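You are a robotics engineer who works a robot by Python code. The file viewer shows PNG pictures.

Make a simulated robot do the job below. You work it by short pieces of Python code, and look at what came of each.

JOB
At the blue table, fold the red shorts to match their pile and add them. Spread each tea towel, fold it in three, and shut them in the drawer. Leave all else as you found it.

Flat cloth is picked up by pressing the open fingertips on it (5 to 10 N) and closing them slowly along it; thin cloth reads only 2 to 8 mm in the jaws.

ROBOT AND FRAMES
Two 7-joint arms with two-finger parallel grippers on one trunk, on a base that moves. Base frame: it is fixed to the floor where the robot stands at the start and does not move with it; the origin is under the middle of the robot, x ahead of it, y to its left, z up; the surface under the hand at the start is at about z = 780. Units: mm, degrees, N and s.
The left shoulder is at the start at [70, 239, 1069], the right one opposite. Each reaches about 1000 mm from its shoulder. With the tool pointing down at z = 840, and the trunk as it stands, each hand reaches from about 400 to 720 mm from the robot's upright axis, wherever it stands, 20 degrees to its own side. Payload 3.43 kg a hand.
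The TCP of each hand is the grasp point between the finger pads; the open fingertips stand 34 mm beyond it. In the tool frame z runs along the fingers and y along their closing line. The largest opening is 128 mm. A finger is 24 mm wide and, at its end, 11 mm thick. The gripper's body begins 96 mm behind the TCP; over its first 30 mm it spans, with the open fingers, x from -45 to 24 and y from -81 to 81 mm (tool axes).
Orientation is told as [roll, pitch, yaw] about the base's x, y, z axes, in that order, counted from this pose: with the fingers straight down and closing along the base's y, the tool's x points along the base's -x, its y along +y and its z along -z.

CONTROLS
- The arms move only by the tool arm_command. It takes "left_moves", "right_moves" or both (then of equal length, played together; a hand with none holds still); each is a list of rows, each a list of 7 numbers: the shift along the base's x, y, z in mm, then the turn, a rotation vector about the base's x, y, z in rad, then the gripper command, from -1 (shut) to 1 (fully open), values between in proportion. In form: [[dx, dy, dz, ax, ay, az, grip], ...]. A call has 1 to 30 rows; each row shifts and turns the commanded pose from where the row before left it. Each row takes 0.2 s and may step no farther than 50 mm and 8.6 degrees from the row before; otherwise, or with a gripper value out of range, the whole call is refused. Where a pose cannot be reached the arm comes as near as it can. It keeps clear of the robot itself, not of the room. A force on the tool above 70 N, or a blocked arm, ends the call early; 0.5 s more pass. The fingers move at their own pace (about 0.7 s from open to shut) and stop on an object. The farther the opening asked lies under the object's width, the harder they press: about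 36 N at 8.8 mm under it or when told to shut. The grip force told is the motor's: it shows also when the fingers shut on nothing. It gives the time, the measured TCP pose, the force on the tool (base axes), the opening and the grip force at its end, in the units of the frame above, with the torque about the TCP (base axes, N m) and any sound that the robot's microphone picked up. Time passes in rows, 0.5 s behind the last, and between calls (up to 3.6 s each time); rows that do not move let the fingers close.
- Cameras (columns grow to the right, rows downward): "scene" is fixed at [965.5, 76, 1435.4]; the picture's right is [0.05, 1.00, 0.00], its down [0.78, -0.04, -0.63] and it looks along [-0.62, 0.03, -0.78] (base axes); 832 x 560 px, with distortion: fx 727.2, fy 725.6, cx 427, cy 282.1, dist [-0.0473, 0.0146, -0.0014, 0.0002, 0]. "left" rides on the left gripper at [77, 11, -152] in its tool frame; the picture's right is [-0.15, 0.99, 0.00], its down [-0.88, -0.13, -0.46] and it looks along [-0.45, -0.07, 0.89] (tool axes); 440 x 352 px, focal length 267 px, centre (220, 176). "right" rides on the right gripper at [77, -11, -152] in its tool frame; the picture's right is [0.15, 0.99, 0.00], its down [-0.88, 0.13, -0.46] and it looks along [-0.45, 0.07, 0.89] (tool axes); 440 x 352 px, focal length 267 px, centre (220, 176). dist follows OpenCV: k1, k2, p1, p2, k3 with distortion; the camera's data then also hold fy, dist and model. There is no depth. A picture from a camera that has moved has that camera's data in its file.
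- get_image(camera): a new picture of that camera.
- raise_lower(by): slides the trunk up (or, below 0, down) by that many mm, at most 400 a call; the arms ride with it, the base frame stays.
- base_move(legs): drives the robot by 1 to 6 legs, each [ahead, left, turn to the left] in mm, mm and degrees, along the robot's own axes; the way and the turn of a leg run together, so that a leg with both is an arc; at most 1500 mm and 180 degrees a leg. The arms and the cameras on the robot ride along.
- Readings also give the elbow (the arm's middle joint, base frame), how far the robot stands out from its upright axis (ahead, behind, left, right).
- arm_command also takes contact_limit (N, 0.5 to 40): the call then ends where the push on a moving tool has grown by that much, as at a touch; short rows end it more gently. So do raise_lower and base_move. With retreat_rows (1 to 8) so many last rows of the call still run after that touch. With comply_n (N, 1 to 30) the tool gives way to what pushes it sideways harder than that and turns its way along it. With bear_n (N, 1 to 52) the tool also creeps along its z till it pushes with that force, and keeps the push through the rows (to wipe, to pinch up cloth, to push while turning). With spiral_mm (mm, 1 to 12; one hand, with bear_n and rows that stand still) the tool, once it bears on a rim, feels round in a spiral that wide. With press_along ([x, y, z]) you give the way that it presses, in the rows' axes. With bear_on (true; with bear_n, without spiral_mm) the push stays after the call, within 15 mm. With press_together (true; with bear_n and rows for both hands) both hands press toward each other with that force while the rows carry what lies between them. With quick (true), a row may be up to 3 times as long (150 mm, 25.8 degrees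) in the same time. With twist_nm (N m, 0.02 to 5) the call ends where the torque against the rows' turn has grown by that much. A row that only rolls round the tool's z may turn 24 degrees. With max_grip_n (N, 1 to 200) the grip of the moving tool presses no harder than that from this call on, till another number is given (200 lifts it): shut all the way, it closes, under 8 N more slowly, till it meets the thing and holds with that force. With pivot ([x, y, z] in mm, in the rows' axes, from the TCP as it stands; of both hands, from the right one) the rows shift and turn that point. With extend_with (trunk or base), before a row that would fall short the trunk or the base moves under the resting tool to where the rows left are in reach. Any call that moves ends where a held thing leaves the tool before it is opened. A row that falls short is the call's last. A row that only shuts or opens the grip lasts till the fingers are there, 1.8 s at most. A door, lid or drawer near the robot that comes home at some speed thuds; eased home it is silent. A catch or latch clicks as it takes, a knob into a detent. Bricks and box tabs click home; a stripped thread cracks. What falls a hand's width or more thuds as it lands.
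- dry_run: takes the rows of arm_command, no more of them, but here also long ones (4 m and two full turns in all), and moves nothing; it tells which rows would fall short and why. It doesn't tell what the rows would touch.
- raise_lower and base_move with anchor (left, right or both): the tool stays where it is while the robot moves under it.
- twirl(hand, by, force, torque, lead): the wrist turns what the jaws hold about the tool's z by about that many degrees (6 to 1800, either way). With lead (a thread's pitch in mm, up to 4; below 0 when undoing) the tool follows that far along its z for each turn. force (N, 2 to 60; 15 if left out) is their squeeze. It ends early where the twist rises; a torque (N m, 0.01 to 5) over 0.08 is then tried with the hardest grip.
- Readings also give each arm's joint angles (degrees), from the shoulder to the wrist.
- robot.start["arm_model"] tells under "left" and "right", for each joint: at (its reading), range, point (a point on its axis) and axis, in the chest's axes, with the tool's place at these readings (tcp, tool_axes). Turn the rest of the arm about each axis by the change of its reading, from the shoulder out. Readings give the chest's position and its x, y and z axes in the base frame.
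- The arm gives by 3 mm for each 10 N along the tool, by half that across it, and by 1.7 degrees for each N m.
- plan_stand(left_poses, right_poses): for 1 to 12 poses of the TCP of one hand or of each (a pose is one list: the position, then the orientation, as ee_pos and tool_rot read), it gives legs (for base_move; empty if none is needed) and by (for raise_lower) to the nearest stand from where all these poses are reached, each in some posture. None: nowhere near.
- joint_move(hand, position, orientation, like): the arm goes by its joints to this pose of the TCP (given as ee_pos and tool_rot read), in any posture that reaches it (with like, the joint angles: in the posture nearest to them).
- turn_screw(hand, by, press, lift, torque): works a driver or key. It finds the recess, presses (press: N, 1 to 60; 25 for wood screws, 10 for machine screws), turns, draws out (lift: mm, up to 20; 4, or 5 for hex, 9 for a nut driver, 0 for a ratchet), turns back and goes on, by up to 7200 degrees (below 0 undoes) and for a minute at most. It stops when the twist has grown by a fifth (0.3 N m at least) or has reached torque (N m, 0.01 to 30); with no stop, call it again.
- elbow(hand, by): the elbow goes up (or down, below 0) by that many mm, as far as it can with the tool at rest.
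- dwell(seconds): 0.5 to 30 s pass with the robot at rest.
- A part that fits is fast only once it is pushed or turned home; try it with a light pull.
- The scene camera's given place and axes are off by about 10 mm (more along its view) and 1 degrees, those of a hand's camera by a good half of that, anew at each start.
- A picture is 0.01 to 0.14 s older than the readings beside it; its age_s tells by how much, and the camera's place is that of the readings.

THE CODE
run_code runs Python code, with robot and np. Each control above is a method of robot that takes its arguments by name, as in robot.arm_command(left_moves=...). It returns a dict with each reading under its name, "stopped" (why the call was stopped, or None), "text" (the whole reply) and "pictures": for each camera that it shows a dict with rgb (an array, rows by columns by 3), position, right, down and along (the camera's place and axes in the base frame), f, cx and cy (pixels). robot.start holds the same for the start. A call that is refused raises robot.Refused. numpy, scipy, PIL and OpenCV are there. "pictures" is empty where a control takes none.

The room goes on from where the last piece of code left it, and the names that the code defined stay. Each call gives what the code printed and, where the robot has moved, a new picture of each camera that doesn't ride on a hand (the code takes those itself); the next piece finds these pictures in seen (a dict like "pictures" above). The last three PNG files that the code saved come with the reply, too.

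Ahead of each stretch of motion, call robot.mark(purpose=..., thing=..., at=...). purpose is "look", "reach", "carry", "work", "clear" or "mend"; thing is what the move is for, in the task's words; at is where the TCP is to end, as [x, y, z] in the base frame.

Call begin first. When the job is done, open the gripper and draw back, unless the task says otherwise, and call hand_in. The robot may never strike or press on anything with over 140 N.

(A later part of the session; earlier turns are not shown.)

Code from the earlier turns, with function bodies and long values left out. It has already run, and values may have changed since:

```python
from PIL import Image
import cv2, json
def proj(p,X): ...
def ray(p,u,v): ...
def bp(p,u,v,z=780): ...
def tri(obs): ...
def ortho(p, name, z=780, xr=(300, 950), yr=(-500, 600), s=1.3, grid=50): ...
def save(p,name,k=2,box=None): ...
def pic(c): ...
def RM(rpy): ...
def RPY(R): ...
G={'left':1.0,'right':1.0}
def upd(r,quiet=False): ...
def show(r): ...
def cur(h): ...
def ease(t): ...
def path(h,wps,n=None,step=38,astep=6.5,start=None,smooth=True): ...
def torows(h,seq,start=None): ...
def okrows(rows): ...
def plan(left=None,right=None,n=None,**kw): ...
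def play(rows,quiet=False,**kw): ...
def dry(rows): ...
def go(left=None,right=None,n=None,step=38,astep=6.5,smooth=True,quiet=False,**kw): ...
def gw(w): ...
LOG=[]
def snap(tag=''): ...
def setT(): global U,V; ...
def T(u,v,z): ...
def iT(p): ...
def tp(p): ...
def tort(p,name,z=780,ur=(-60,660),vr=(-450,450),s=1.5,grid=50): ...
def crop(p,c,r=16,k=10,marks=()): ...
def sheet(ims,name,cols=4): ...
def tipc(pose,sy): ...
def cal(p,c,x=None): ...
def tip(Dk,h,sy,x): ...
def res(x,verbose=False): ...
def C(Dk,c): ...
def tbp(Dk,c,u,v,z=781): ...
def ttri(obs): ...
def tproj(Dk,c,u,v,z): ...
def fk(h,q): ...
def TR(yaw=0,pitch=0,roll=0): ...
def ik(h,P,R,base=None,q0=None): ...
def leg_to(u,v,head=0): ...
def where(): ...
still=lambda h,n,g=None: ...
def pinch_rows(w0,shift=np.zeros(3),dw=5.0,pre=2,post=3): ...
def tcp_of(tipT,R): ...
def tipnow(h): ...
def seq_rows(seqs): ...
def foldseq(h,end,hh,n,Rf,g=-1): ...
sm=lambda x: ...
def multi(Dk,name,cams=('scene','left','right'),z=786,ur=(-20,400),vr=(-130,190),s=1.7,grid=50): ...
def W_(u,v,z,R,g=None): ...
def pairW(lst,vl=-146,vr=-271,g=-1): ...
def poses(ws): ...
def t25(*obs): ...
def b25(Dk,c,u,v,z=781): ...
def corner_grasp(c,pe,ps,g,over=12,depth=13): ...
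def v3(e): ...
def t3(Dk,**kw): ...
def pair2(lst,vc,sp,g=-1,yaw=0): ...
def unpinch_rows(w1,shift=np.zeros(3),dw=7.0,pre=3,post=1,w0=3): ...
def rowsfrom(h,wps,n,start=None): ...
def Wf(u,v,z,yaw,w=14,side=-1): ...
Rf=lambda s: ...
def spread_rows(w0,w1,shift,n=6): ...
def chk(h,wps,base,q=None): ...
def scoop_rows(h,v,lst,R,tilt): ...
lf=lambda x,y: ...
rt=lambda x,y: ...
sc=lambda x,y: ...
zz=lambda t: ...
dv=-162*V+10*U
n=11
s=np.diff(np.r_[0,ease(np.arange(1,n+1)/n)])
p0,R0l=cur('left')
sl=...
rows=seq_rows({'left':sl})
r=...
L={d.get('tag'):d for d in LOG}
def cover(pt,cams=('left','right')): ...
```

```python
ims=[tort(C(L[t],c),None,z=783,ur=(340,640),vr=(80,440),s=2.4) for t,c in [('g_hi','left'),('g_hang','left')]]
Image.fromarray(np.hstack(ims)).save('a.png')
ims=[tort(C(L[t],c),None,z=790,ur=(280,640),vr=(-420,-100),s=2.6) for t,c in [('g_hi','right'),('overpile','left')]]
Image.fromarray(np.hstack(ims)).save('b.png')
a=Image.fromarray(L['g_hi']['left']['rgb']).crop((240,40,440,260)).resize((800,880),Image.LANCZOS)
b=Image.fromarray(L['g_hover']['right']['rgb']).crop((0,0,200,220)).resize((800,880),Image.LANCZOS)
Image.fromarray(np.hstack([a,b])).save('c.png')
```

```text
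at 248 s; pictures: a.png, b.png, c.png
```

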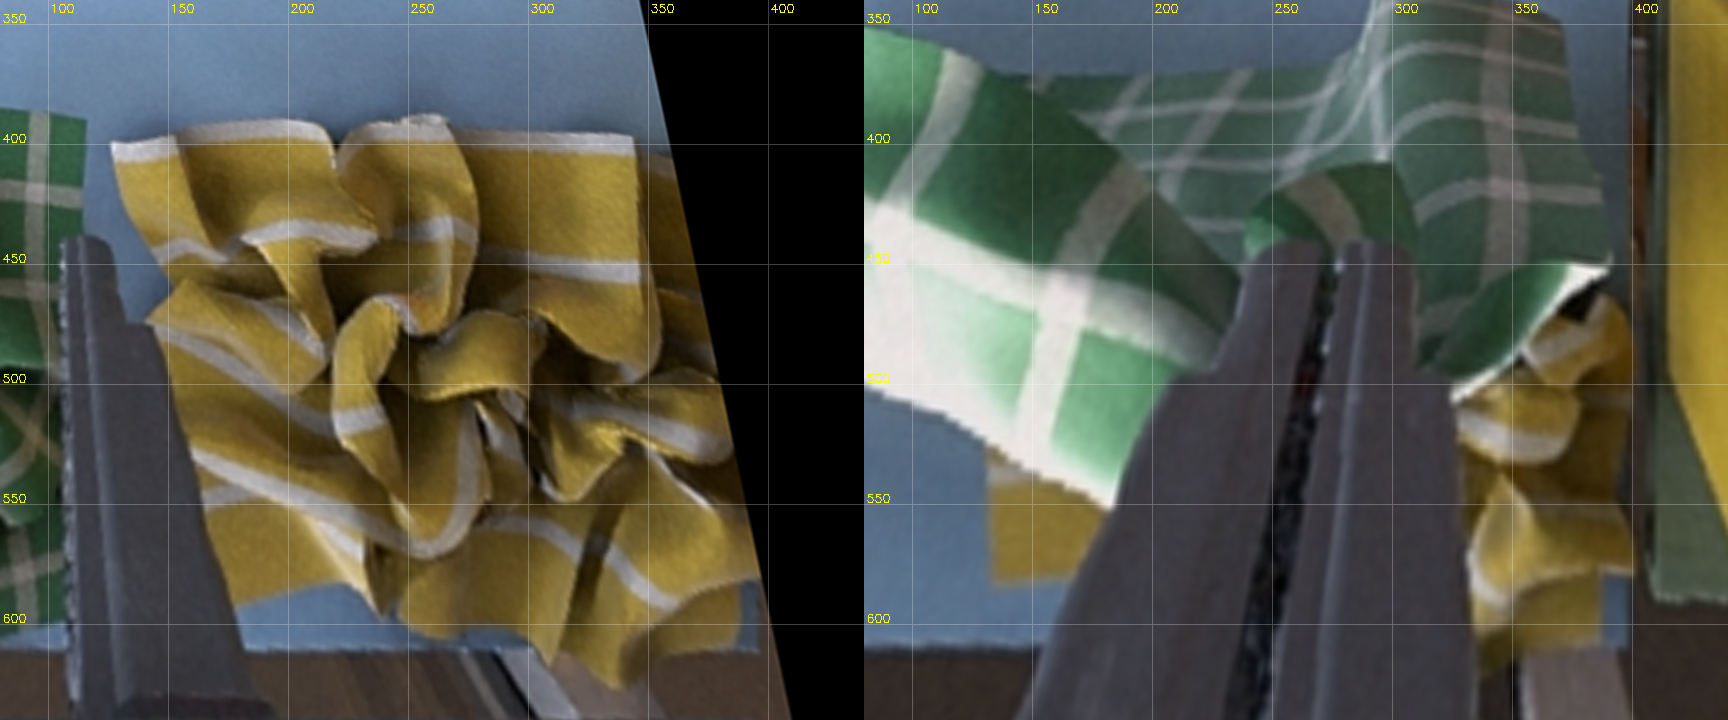

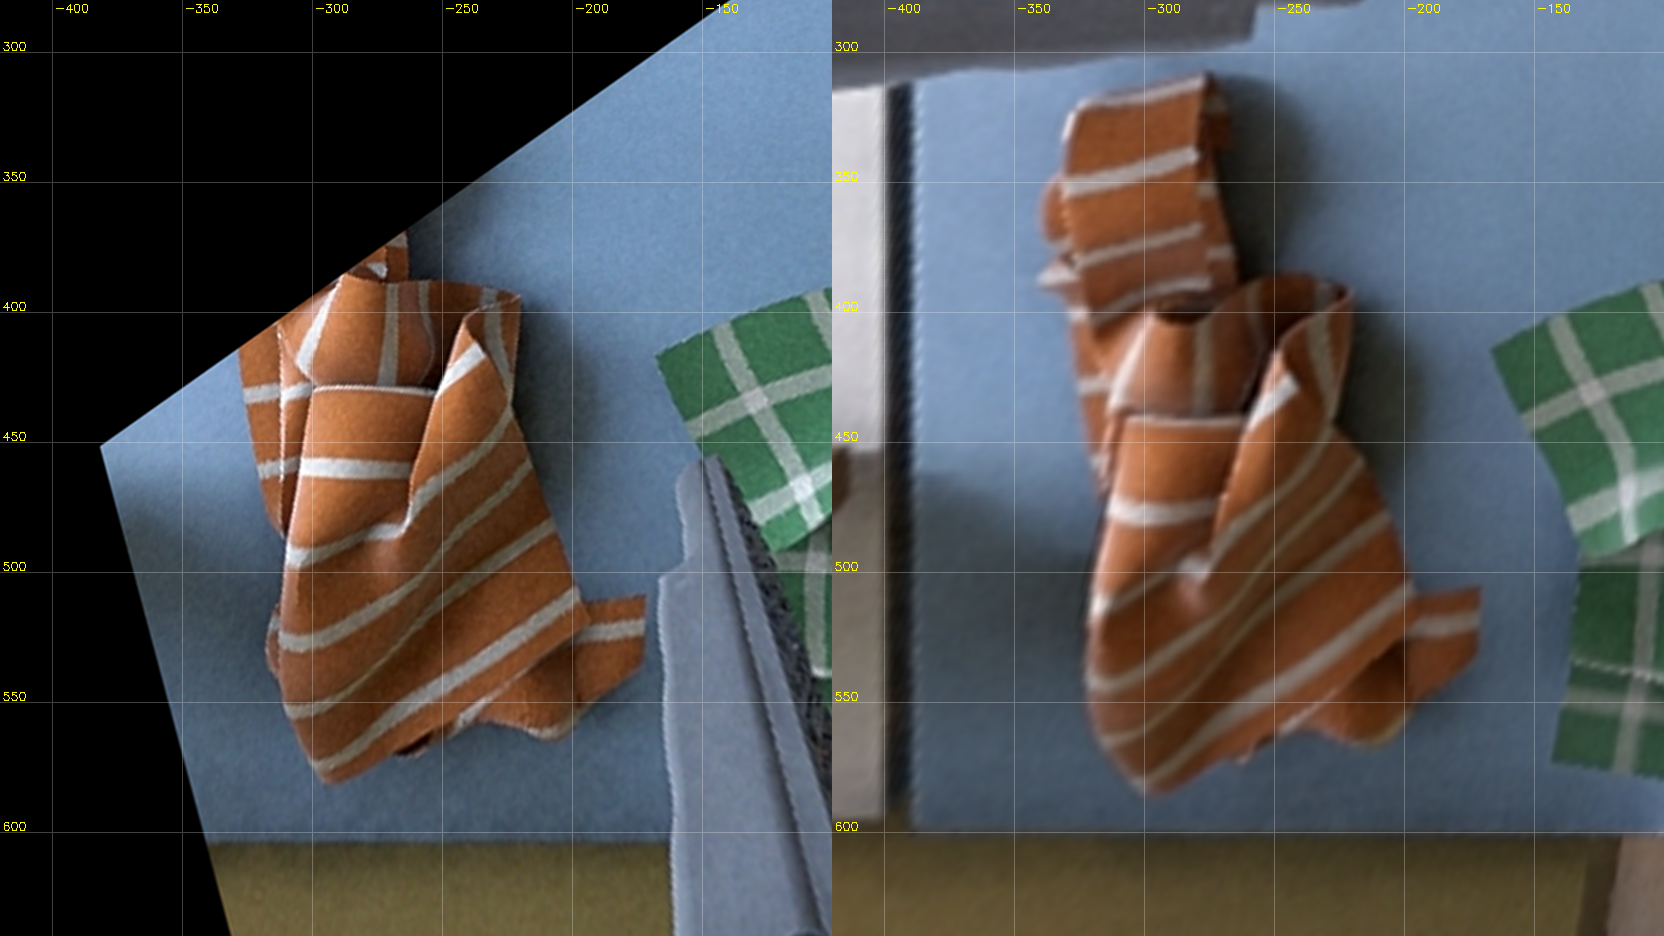

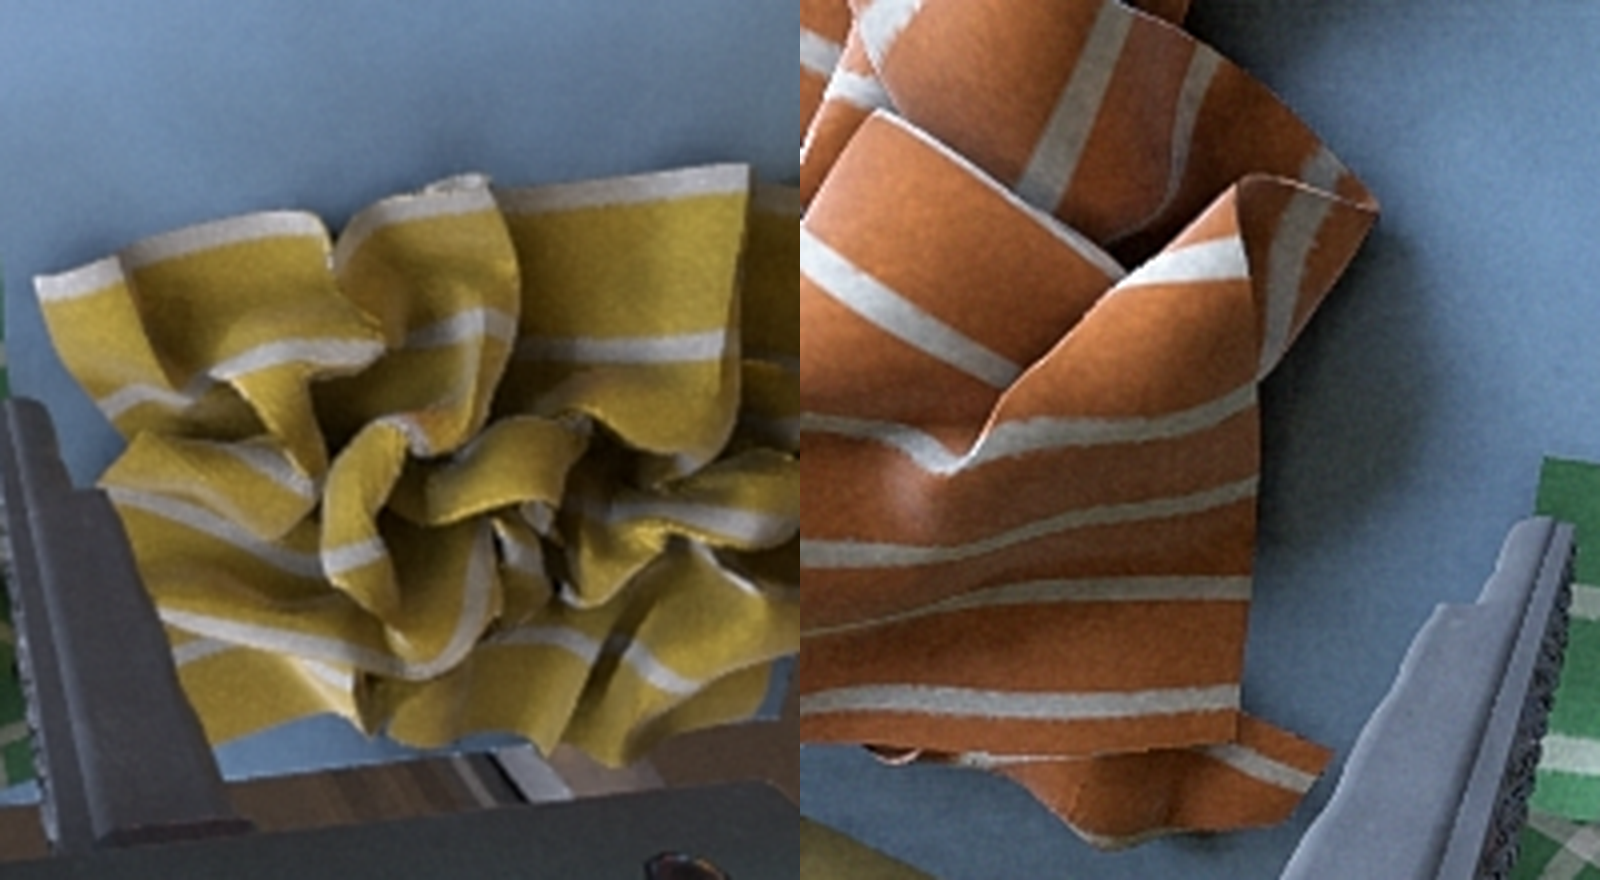

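```python
def sheet(tags,cam,name,k=1.0,cols=3):
    ims=[np.array(Image.fromarray(L[t][cam]['rgb']).resize((int(L[t][cam]['rgb'].shape[1]*k),int(L[t][cam]['rgb'].shape[0]*k)),Image.LANCZOS)) for t in tags]
    for im,t in zip(ims,tags): cv2.putText(im,t,(5,18),0,0.6,(255,255,0),2)
    while len(ims)%cols: ims.append(np.zeros_like(ims[0]))
    Image.fromarray(np.vstack([np.hstack(ims[i:i+cols]) for i in range(0,len(ims),cols)])).save(name)
sheet(['g_lift','g_hang','g_lay','g_open'],'scene','a.png',1.0,2)
sheet(['g_c1','g_c9','g_f1','g_f3'],'scene','b.png',1.0,2)
for t in ['g_hover','g_pinch','g_lift','g_hang','g_lay','g_open','g_c1','g_f0','g_f1','g_f2']:
    print(t,[(h,np.round(iT(L[t]['pose'][h][0][0]+L[t]['pose'][h][0][1][:,2]*34)).tolist(),L[t]['pose'][h][1]) for h in('left','right')])
```

```text
g_hover [('left', [397.0, 89.0, 835.0], 28.3), ('right', [415.0, -140.0, 835.0], 28.3)]
g_pinch [('left', [400.0, 83.0, 782.0], 0.0), ('right', [416.0, -133.0, 782.0], 0.0)]
g_lift [('left', [333.0, 190.0, 1127.0], 2.0), ('right', [334.0, -80.0, 1127.0], 2.3)]
g_hang [('left', [315.0, 297.0, 1075.0], 2.0), ('right', [315.0, 3.0, 1075.0], 2.3)]
g_lay [('left', [62.0, 302.0, 806.0], 2.0), ('right', [62.0, -2.0, 807.0], 2.3)]
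g_open [('left', [47.0, 327.0, 782.0], 49.9), ('right', [47.0, -25.0, 782.0], 46.3)]
g_c1 [('left', [42.0, 320.0, 814.0], 13.5), ('right', [47.0, -25.0, 782.0], 46.3)]
g_f0 [('left', [56.0, 199.0, 803.0], 46.5), ('right', [307.0, 229.0, 804.0], 46.9)]
g_f1 [('left', [67.0, 178.0, 782.0], 2.3), ('right', [305.0, 209.0, 782.0], 2.5)]
g_f2 [('left', [76.0, -68.0, 797.0], 2.3), ('right', [315.0, -41.0, 797.0], 2.5)]
at 248 s; pictures: a.png, b.png
```

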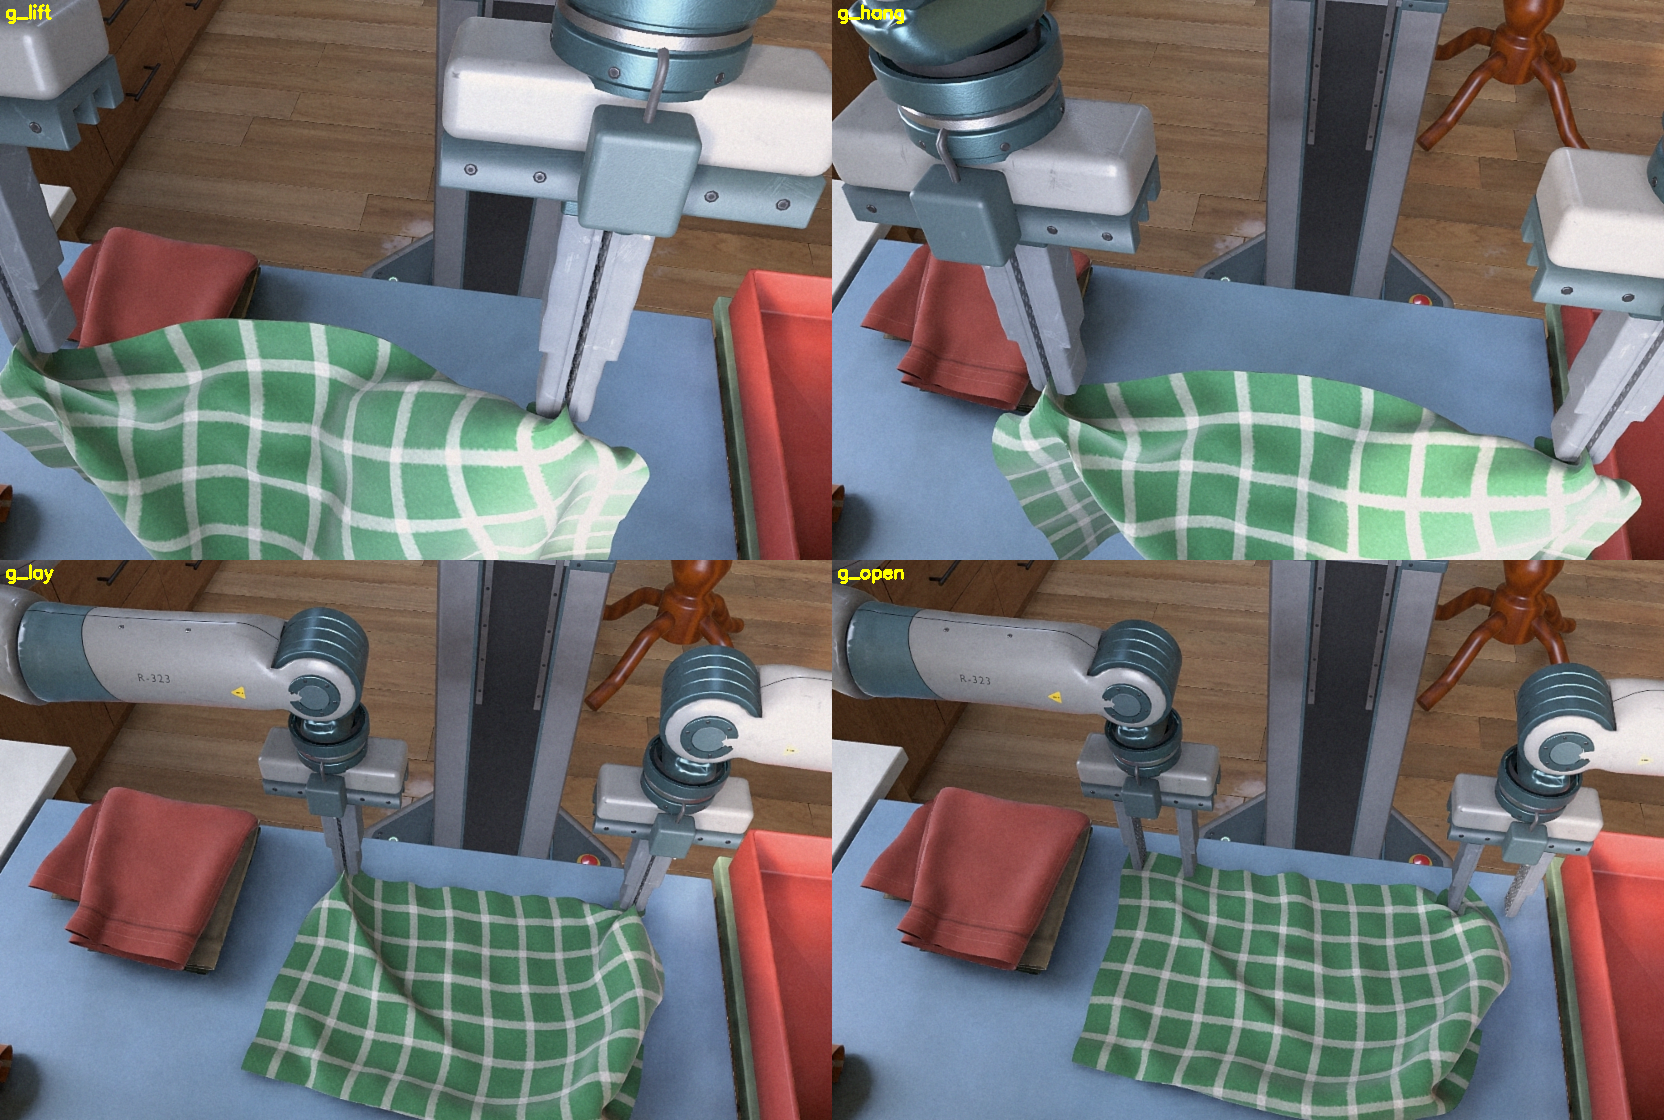

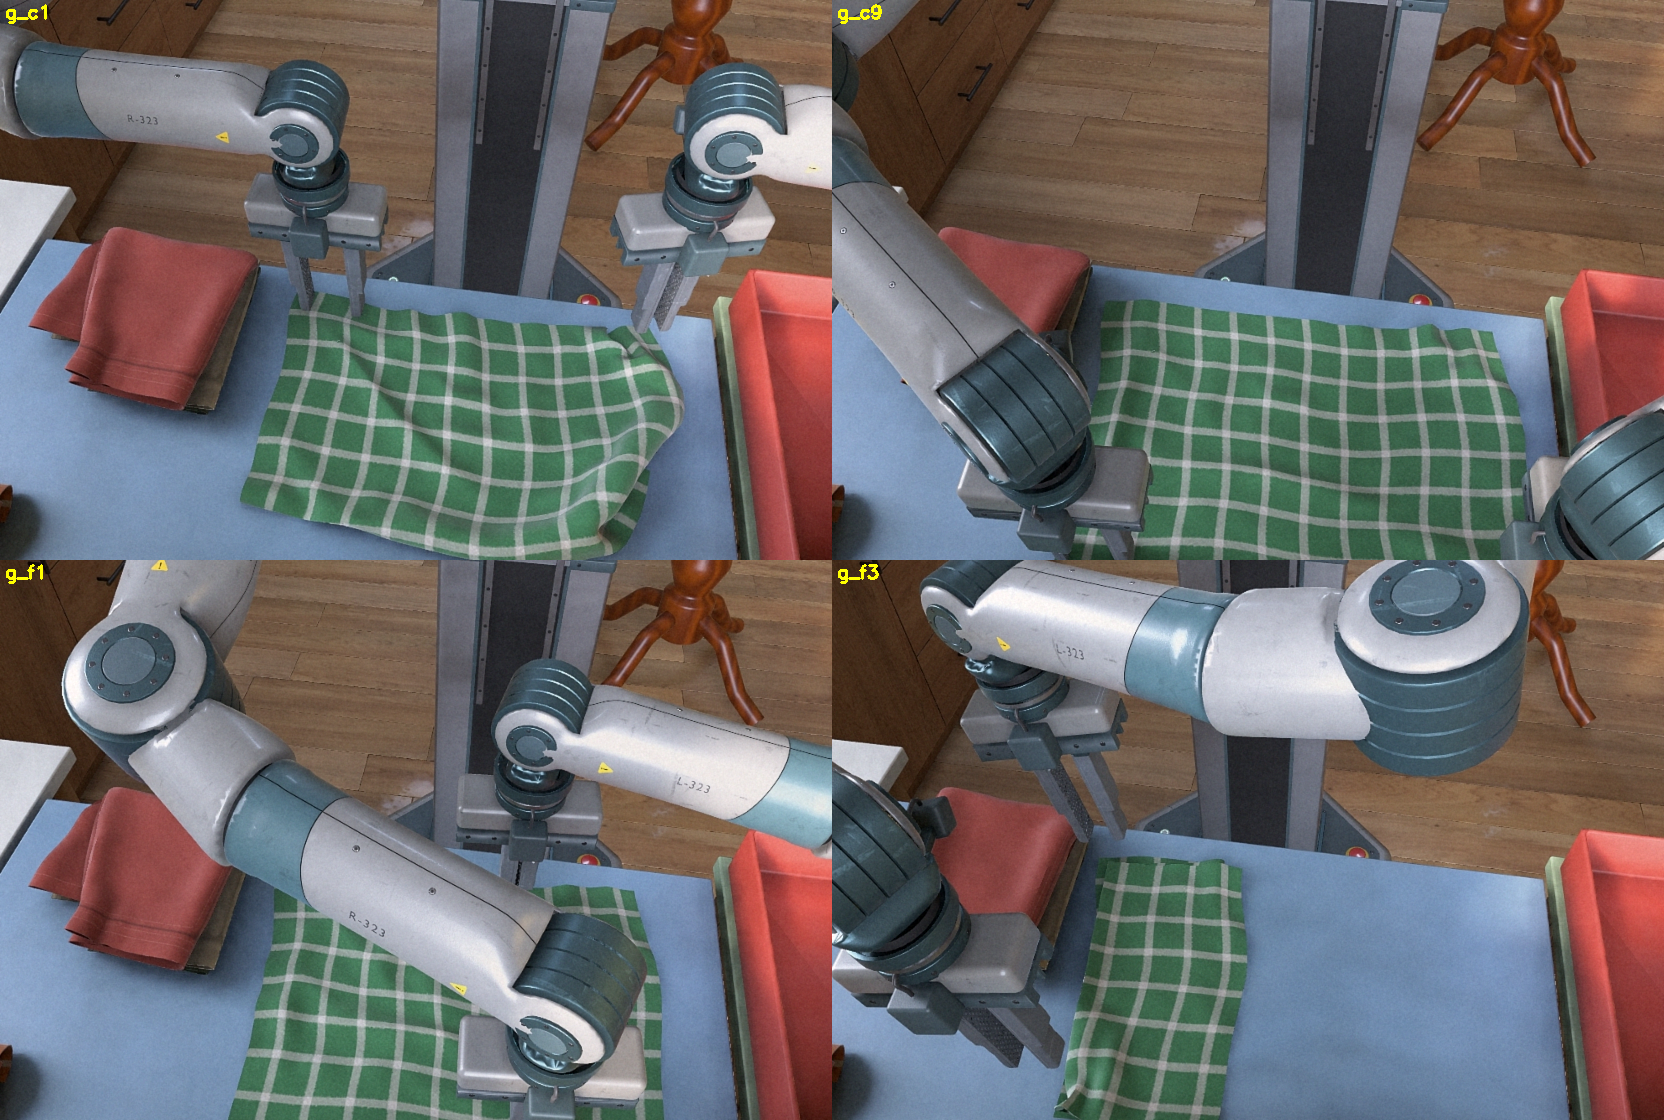

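```python
robot.mark(purpose='reach',thing='yellow tea towel',at=list(map(float,W_(416,143,782,TR())[0])))
rows=plan(left=[W_(-130,20,880,TR(-45,5),gw(20)),W_(32,134,905,TR(0,0,4),-1)],
          right=[W_(-8,-181,712,TR(0,25),gw(82)),W_(-45,-170,790,TR(0,15),gw(60)),W_(-35,-135,868,TR(0,5),gw(20)),W_(22,-88,905,TR(0,0),-1)],step=34)
r=dry(rows)
if 'every row' in r['text']:
    k=9
    r=play({h:v[:k] for h,v in rows.items()},quiet=True); D1=snap('g_e0')
    r=play({h:v[k:] for h,v in rows.items()},quiet=True); print(r['stopped'])
    D2=snap('g_e1')
    r=robot.base_move(legs=[leg_to(-326,150,0)]); upd(r); where()
    D=snap('y_hi')
    save(D2['scene'],'a.png',3,box=(120,60,580,400))
    Image.fromarray(np.hstack([D['left']['rgb'],D['right']['rgb']])).resize((1760,704),Image.LANCZOS).save('b.png')
    multi(D,'c.png',cams=('left','right'),z=783,ur=(340,640),vr=(80,440),s=2.4)
```

```text
11 rows: every row is in reach
None
t 255.8 stopped: None
left [868.9 308.  940.2] [  3.8   0.  -12.3] F [0.3 0.4 0. ] w 0.0 gf 28.0 q [  72.   30.  -72.   82.   71. -100.   48.] el [670.0, 571.0, 1147.0]
right [812.5  94.5 936.9] [ -0.3   0.1 -12.6] F [ 0.5 -0.1  0.1] w 0.0 gf 28.2 q [ 78.  11. -83.  74.  78. -92.  62.] el [567.0, -141.1, 1173.0]
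base [-319.4  148.2] -0.4 chest z 1253.9 ('left', array([369.4, 355.4, 940.2]), 'el', array([ 121.,  573., 1147.])) ('right', array([357.5, 134.9, 936.9]), 'el', array([ 165., -146., 1173.]))
at 256 s; pictures: scene, a.png, b.png, c.png
```

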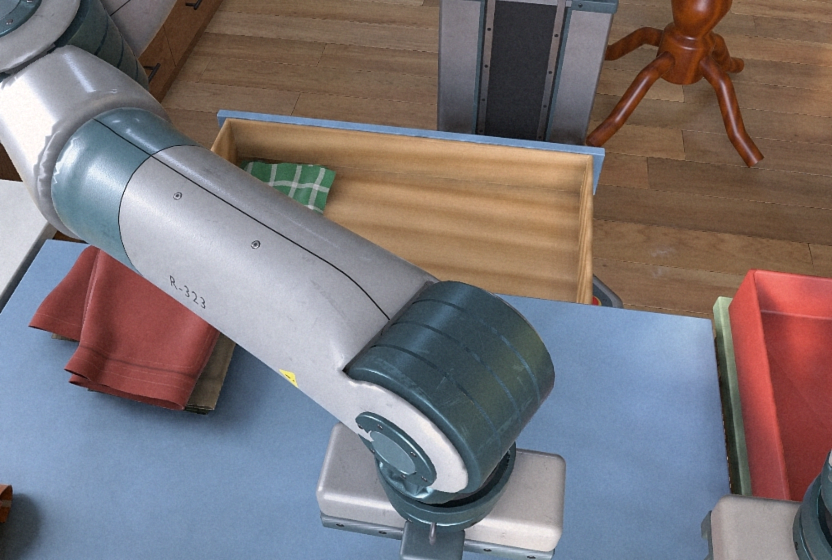

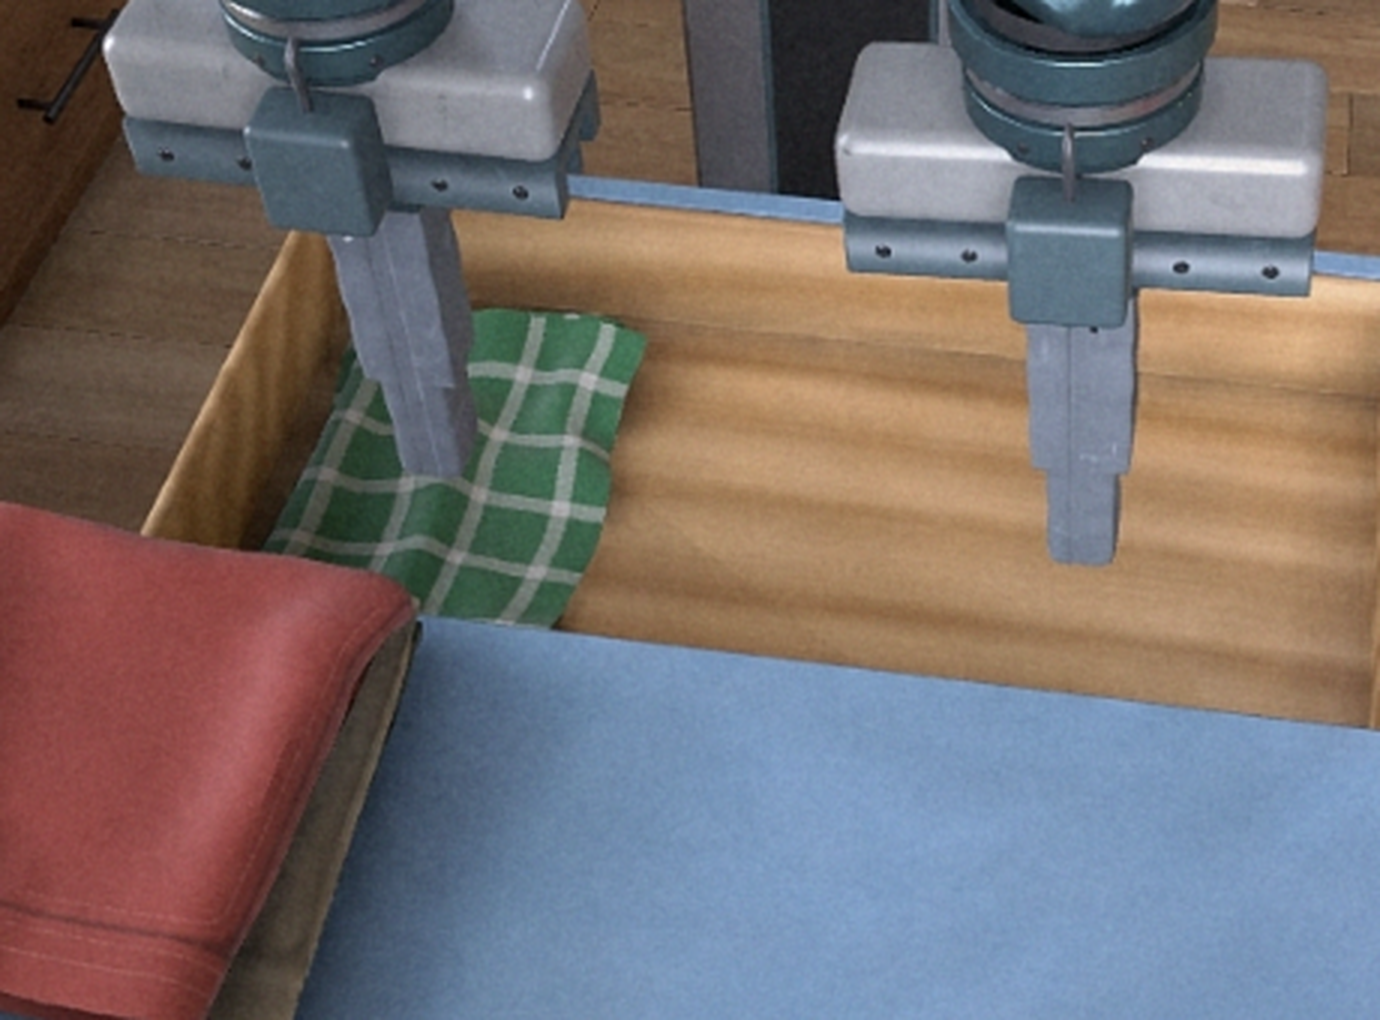

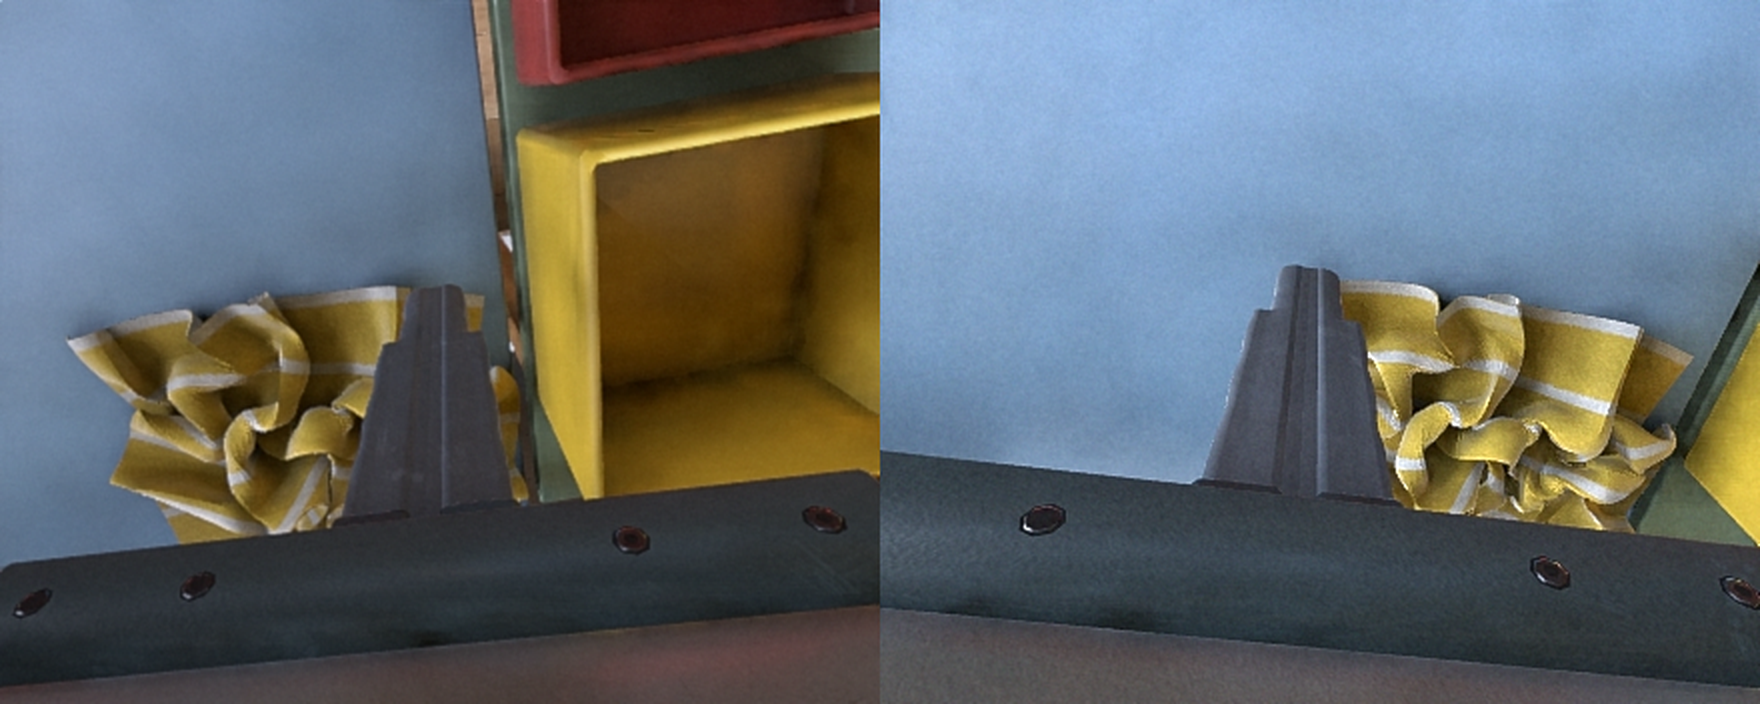

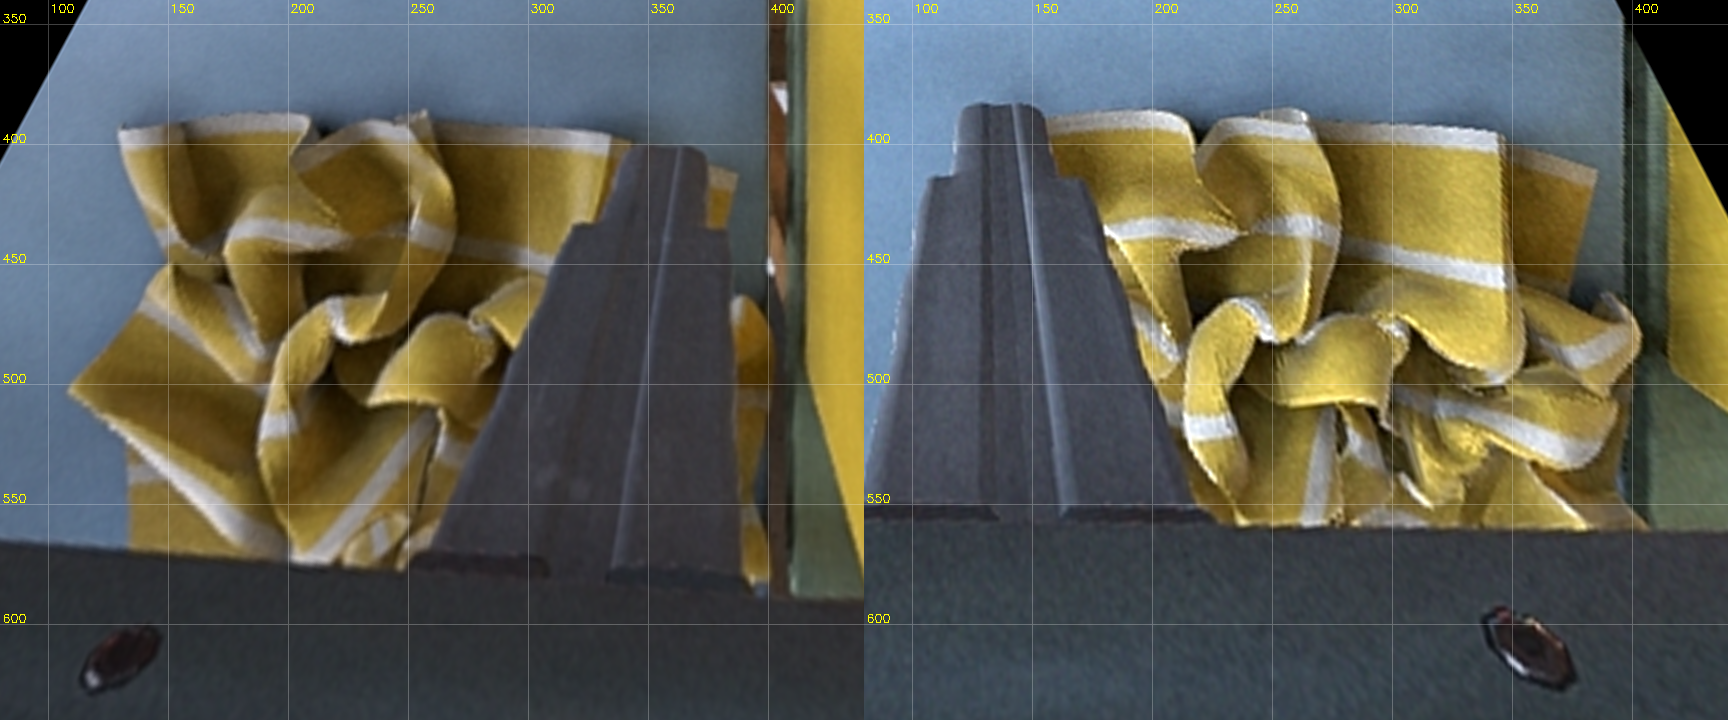

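```python
RL=TR(0,0,5)
rows=plan(left=[W_(418,364,840,RL,-1),W_(427,365,800,RL,-1),W_(427,365,785,RL,-1)],right=[W_(405,144,840,TR(),-1),W_(414,146,800,TR(),-1),W_(414,146,784,TR(),-1)],step=22)
r=dry(rows)
if 'every row' in r['text']:
    r=play(rows); print(tipnow('left'),tipnow('right'))
    D=snap('y_press')
    Image.fromarray(np.hstack([D['left']['rgb'],D['right']['rgb']])).resize((1760,704),Image.LANCZOS).save('b.png')
```

```text
7 rows: every row is in reach
t 257.9 stopped: None
left [928.4 303.6 818. ] [  4.9   0.2 -11.8] F [0.6 0.2 0.4] w 0.0 gf 27.6 q [ 67.  20. -74.  57.  64. -87.  35.] el [668.0, 505.0, 1102.0]
right [872.   94.2 817.5] [ -0.2   0.  -11.9] F [0.5 0.7 2.9] w 0.0 gf 28.7 q [ 71.   0. -84.  45.  72. -81.  45.] el [573.0, -59.0, 1120.0]
  > left joints allow a turn about the tool's z of: [210.0, -180.0]
  > right joints allow a turn about the tool's z of: [130.0, -210.0]
[428.47306287 366.03280242 784.12446631] [415.8213212  146.52328365 783.50020714]
at 258 s; pictures: scene, b.png
```

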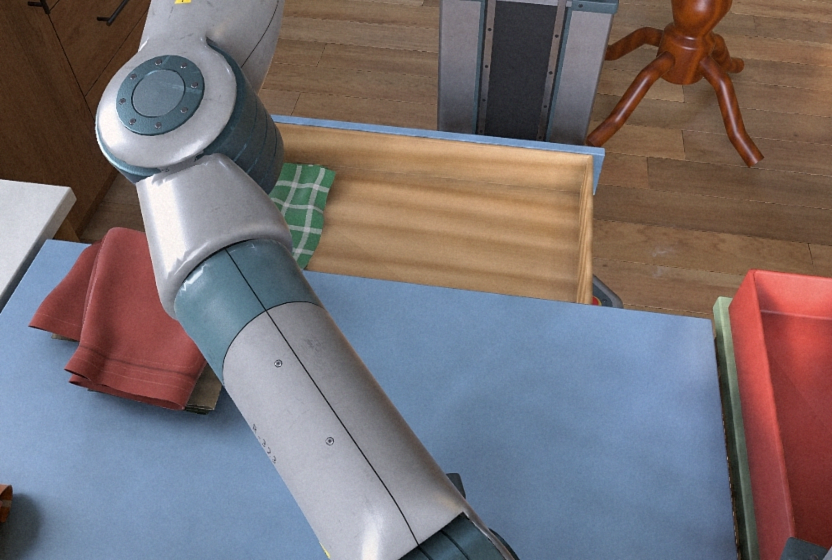

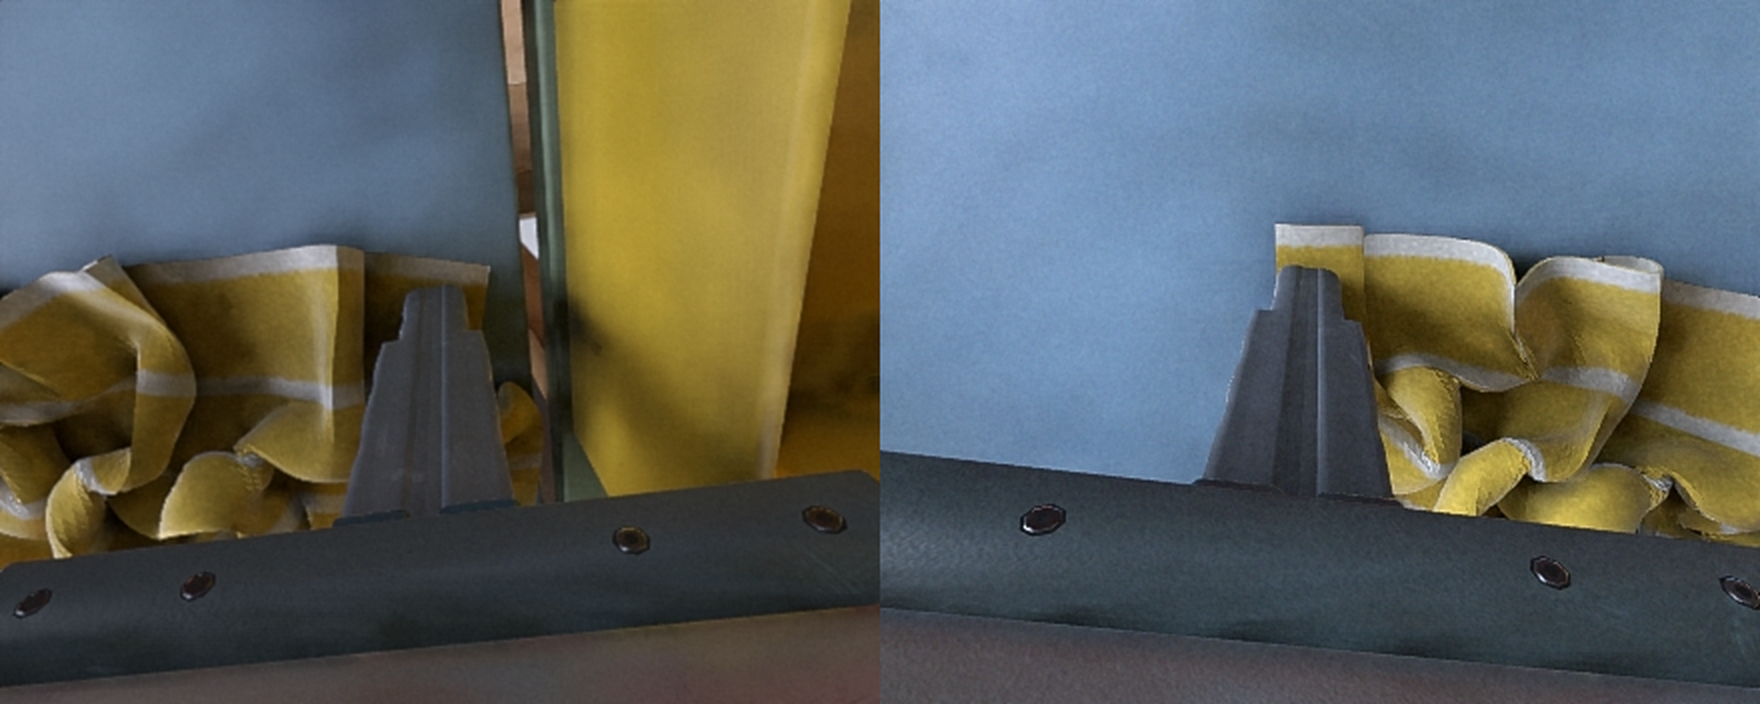

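```python
def drag_rows(paths,n,pre=3):
    """paths: {hand:[(u,v),...]} level moves from the present tip"""
    out={}
    for h,pts in paths.items():
        p,R=cur(h); t=tipnow(h)
        if pts:
            w=[(p+(u-t[0])*U+(v-t[1])*V,R,G[h]) for u,v in pts]
            rr=torows(h,path(h,w,n=n))
            for x in rr: x[2]=0.0; x[3:6]=[0.,0.,0.]
        else: rr=still(h,n)
        out[h]=still(h,pre)+rr
    return out
robot.mark(purpose='work',thing='yellow tea towel',at=list(map(float,W_(100,-3,782,TR())[0])))
rows=drag_rows({'left':[(300,352),(105,337)],'right':[(295,70),(100,-3)]},20)
r=dry(rows)
if 'every row' in r['text']:
    r=play(rows,bear_n=5,press_along=[0,0,-1]); print(tipnow('left'),tipnow('right'))
    D=snap('y_drag1')
    Image.fromarray(np.hstack([D['left']['rgb'],D['right']['rgb']])).resize((1760,704),Image.LANCZOS).save('b.png')
    tort(C(D,'scene'),'a.png',z=782,ur=(-20,400),vr=(-150,450),s=2.4)
```

```text
23 rows: every row is in reach
t 263.0 stopped: None
left [605.7 339.8 816.3] [  4.8   0.  -11.8] F [1.8 0.2 4.9] w 0.0 gf 27.9 q [  48.   40.  -74.  126.   56. -102.   79.] el [579.0, 658.0, 1028.0]
right [532.1  11.8 817.1] [  0.   -0.2 -11.9] F [1.7 0.  5.8] w 0.0 gf 28.3 q [ 57.  39. -86. 126.  59. -91.  86.] el [408.0, -303.0, 1063.0]
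  > left joints allow a turn about the tool's z of: [280.0, -100.0]
  > right joints allow a turn about the tool's z of: [100.0, -280.0]
[105.25510681 335.98187295 782.41924279] [ 99.81225671  -2.97381049 783.10020714]
at 263 s; pictures: scene, b.png, a.png
```

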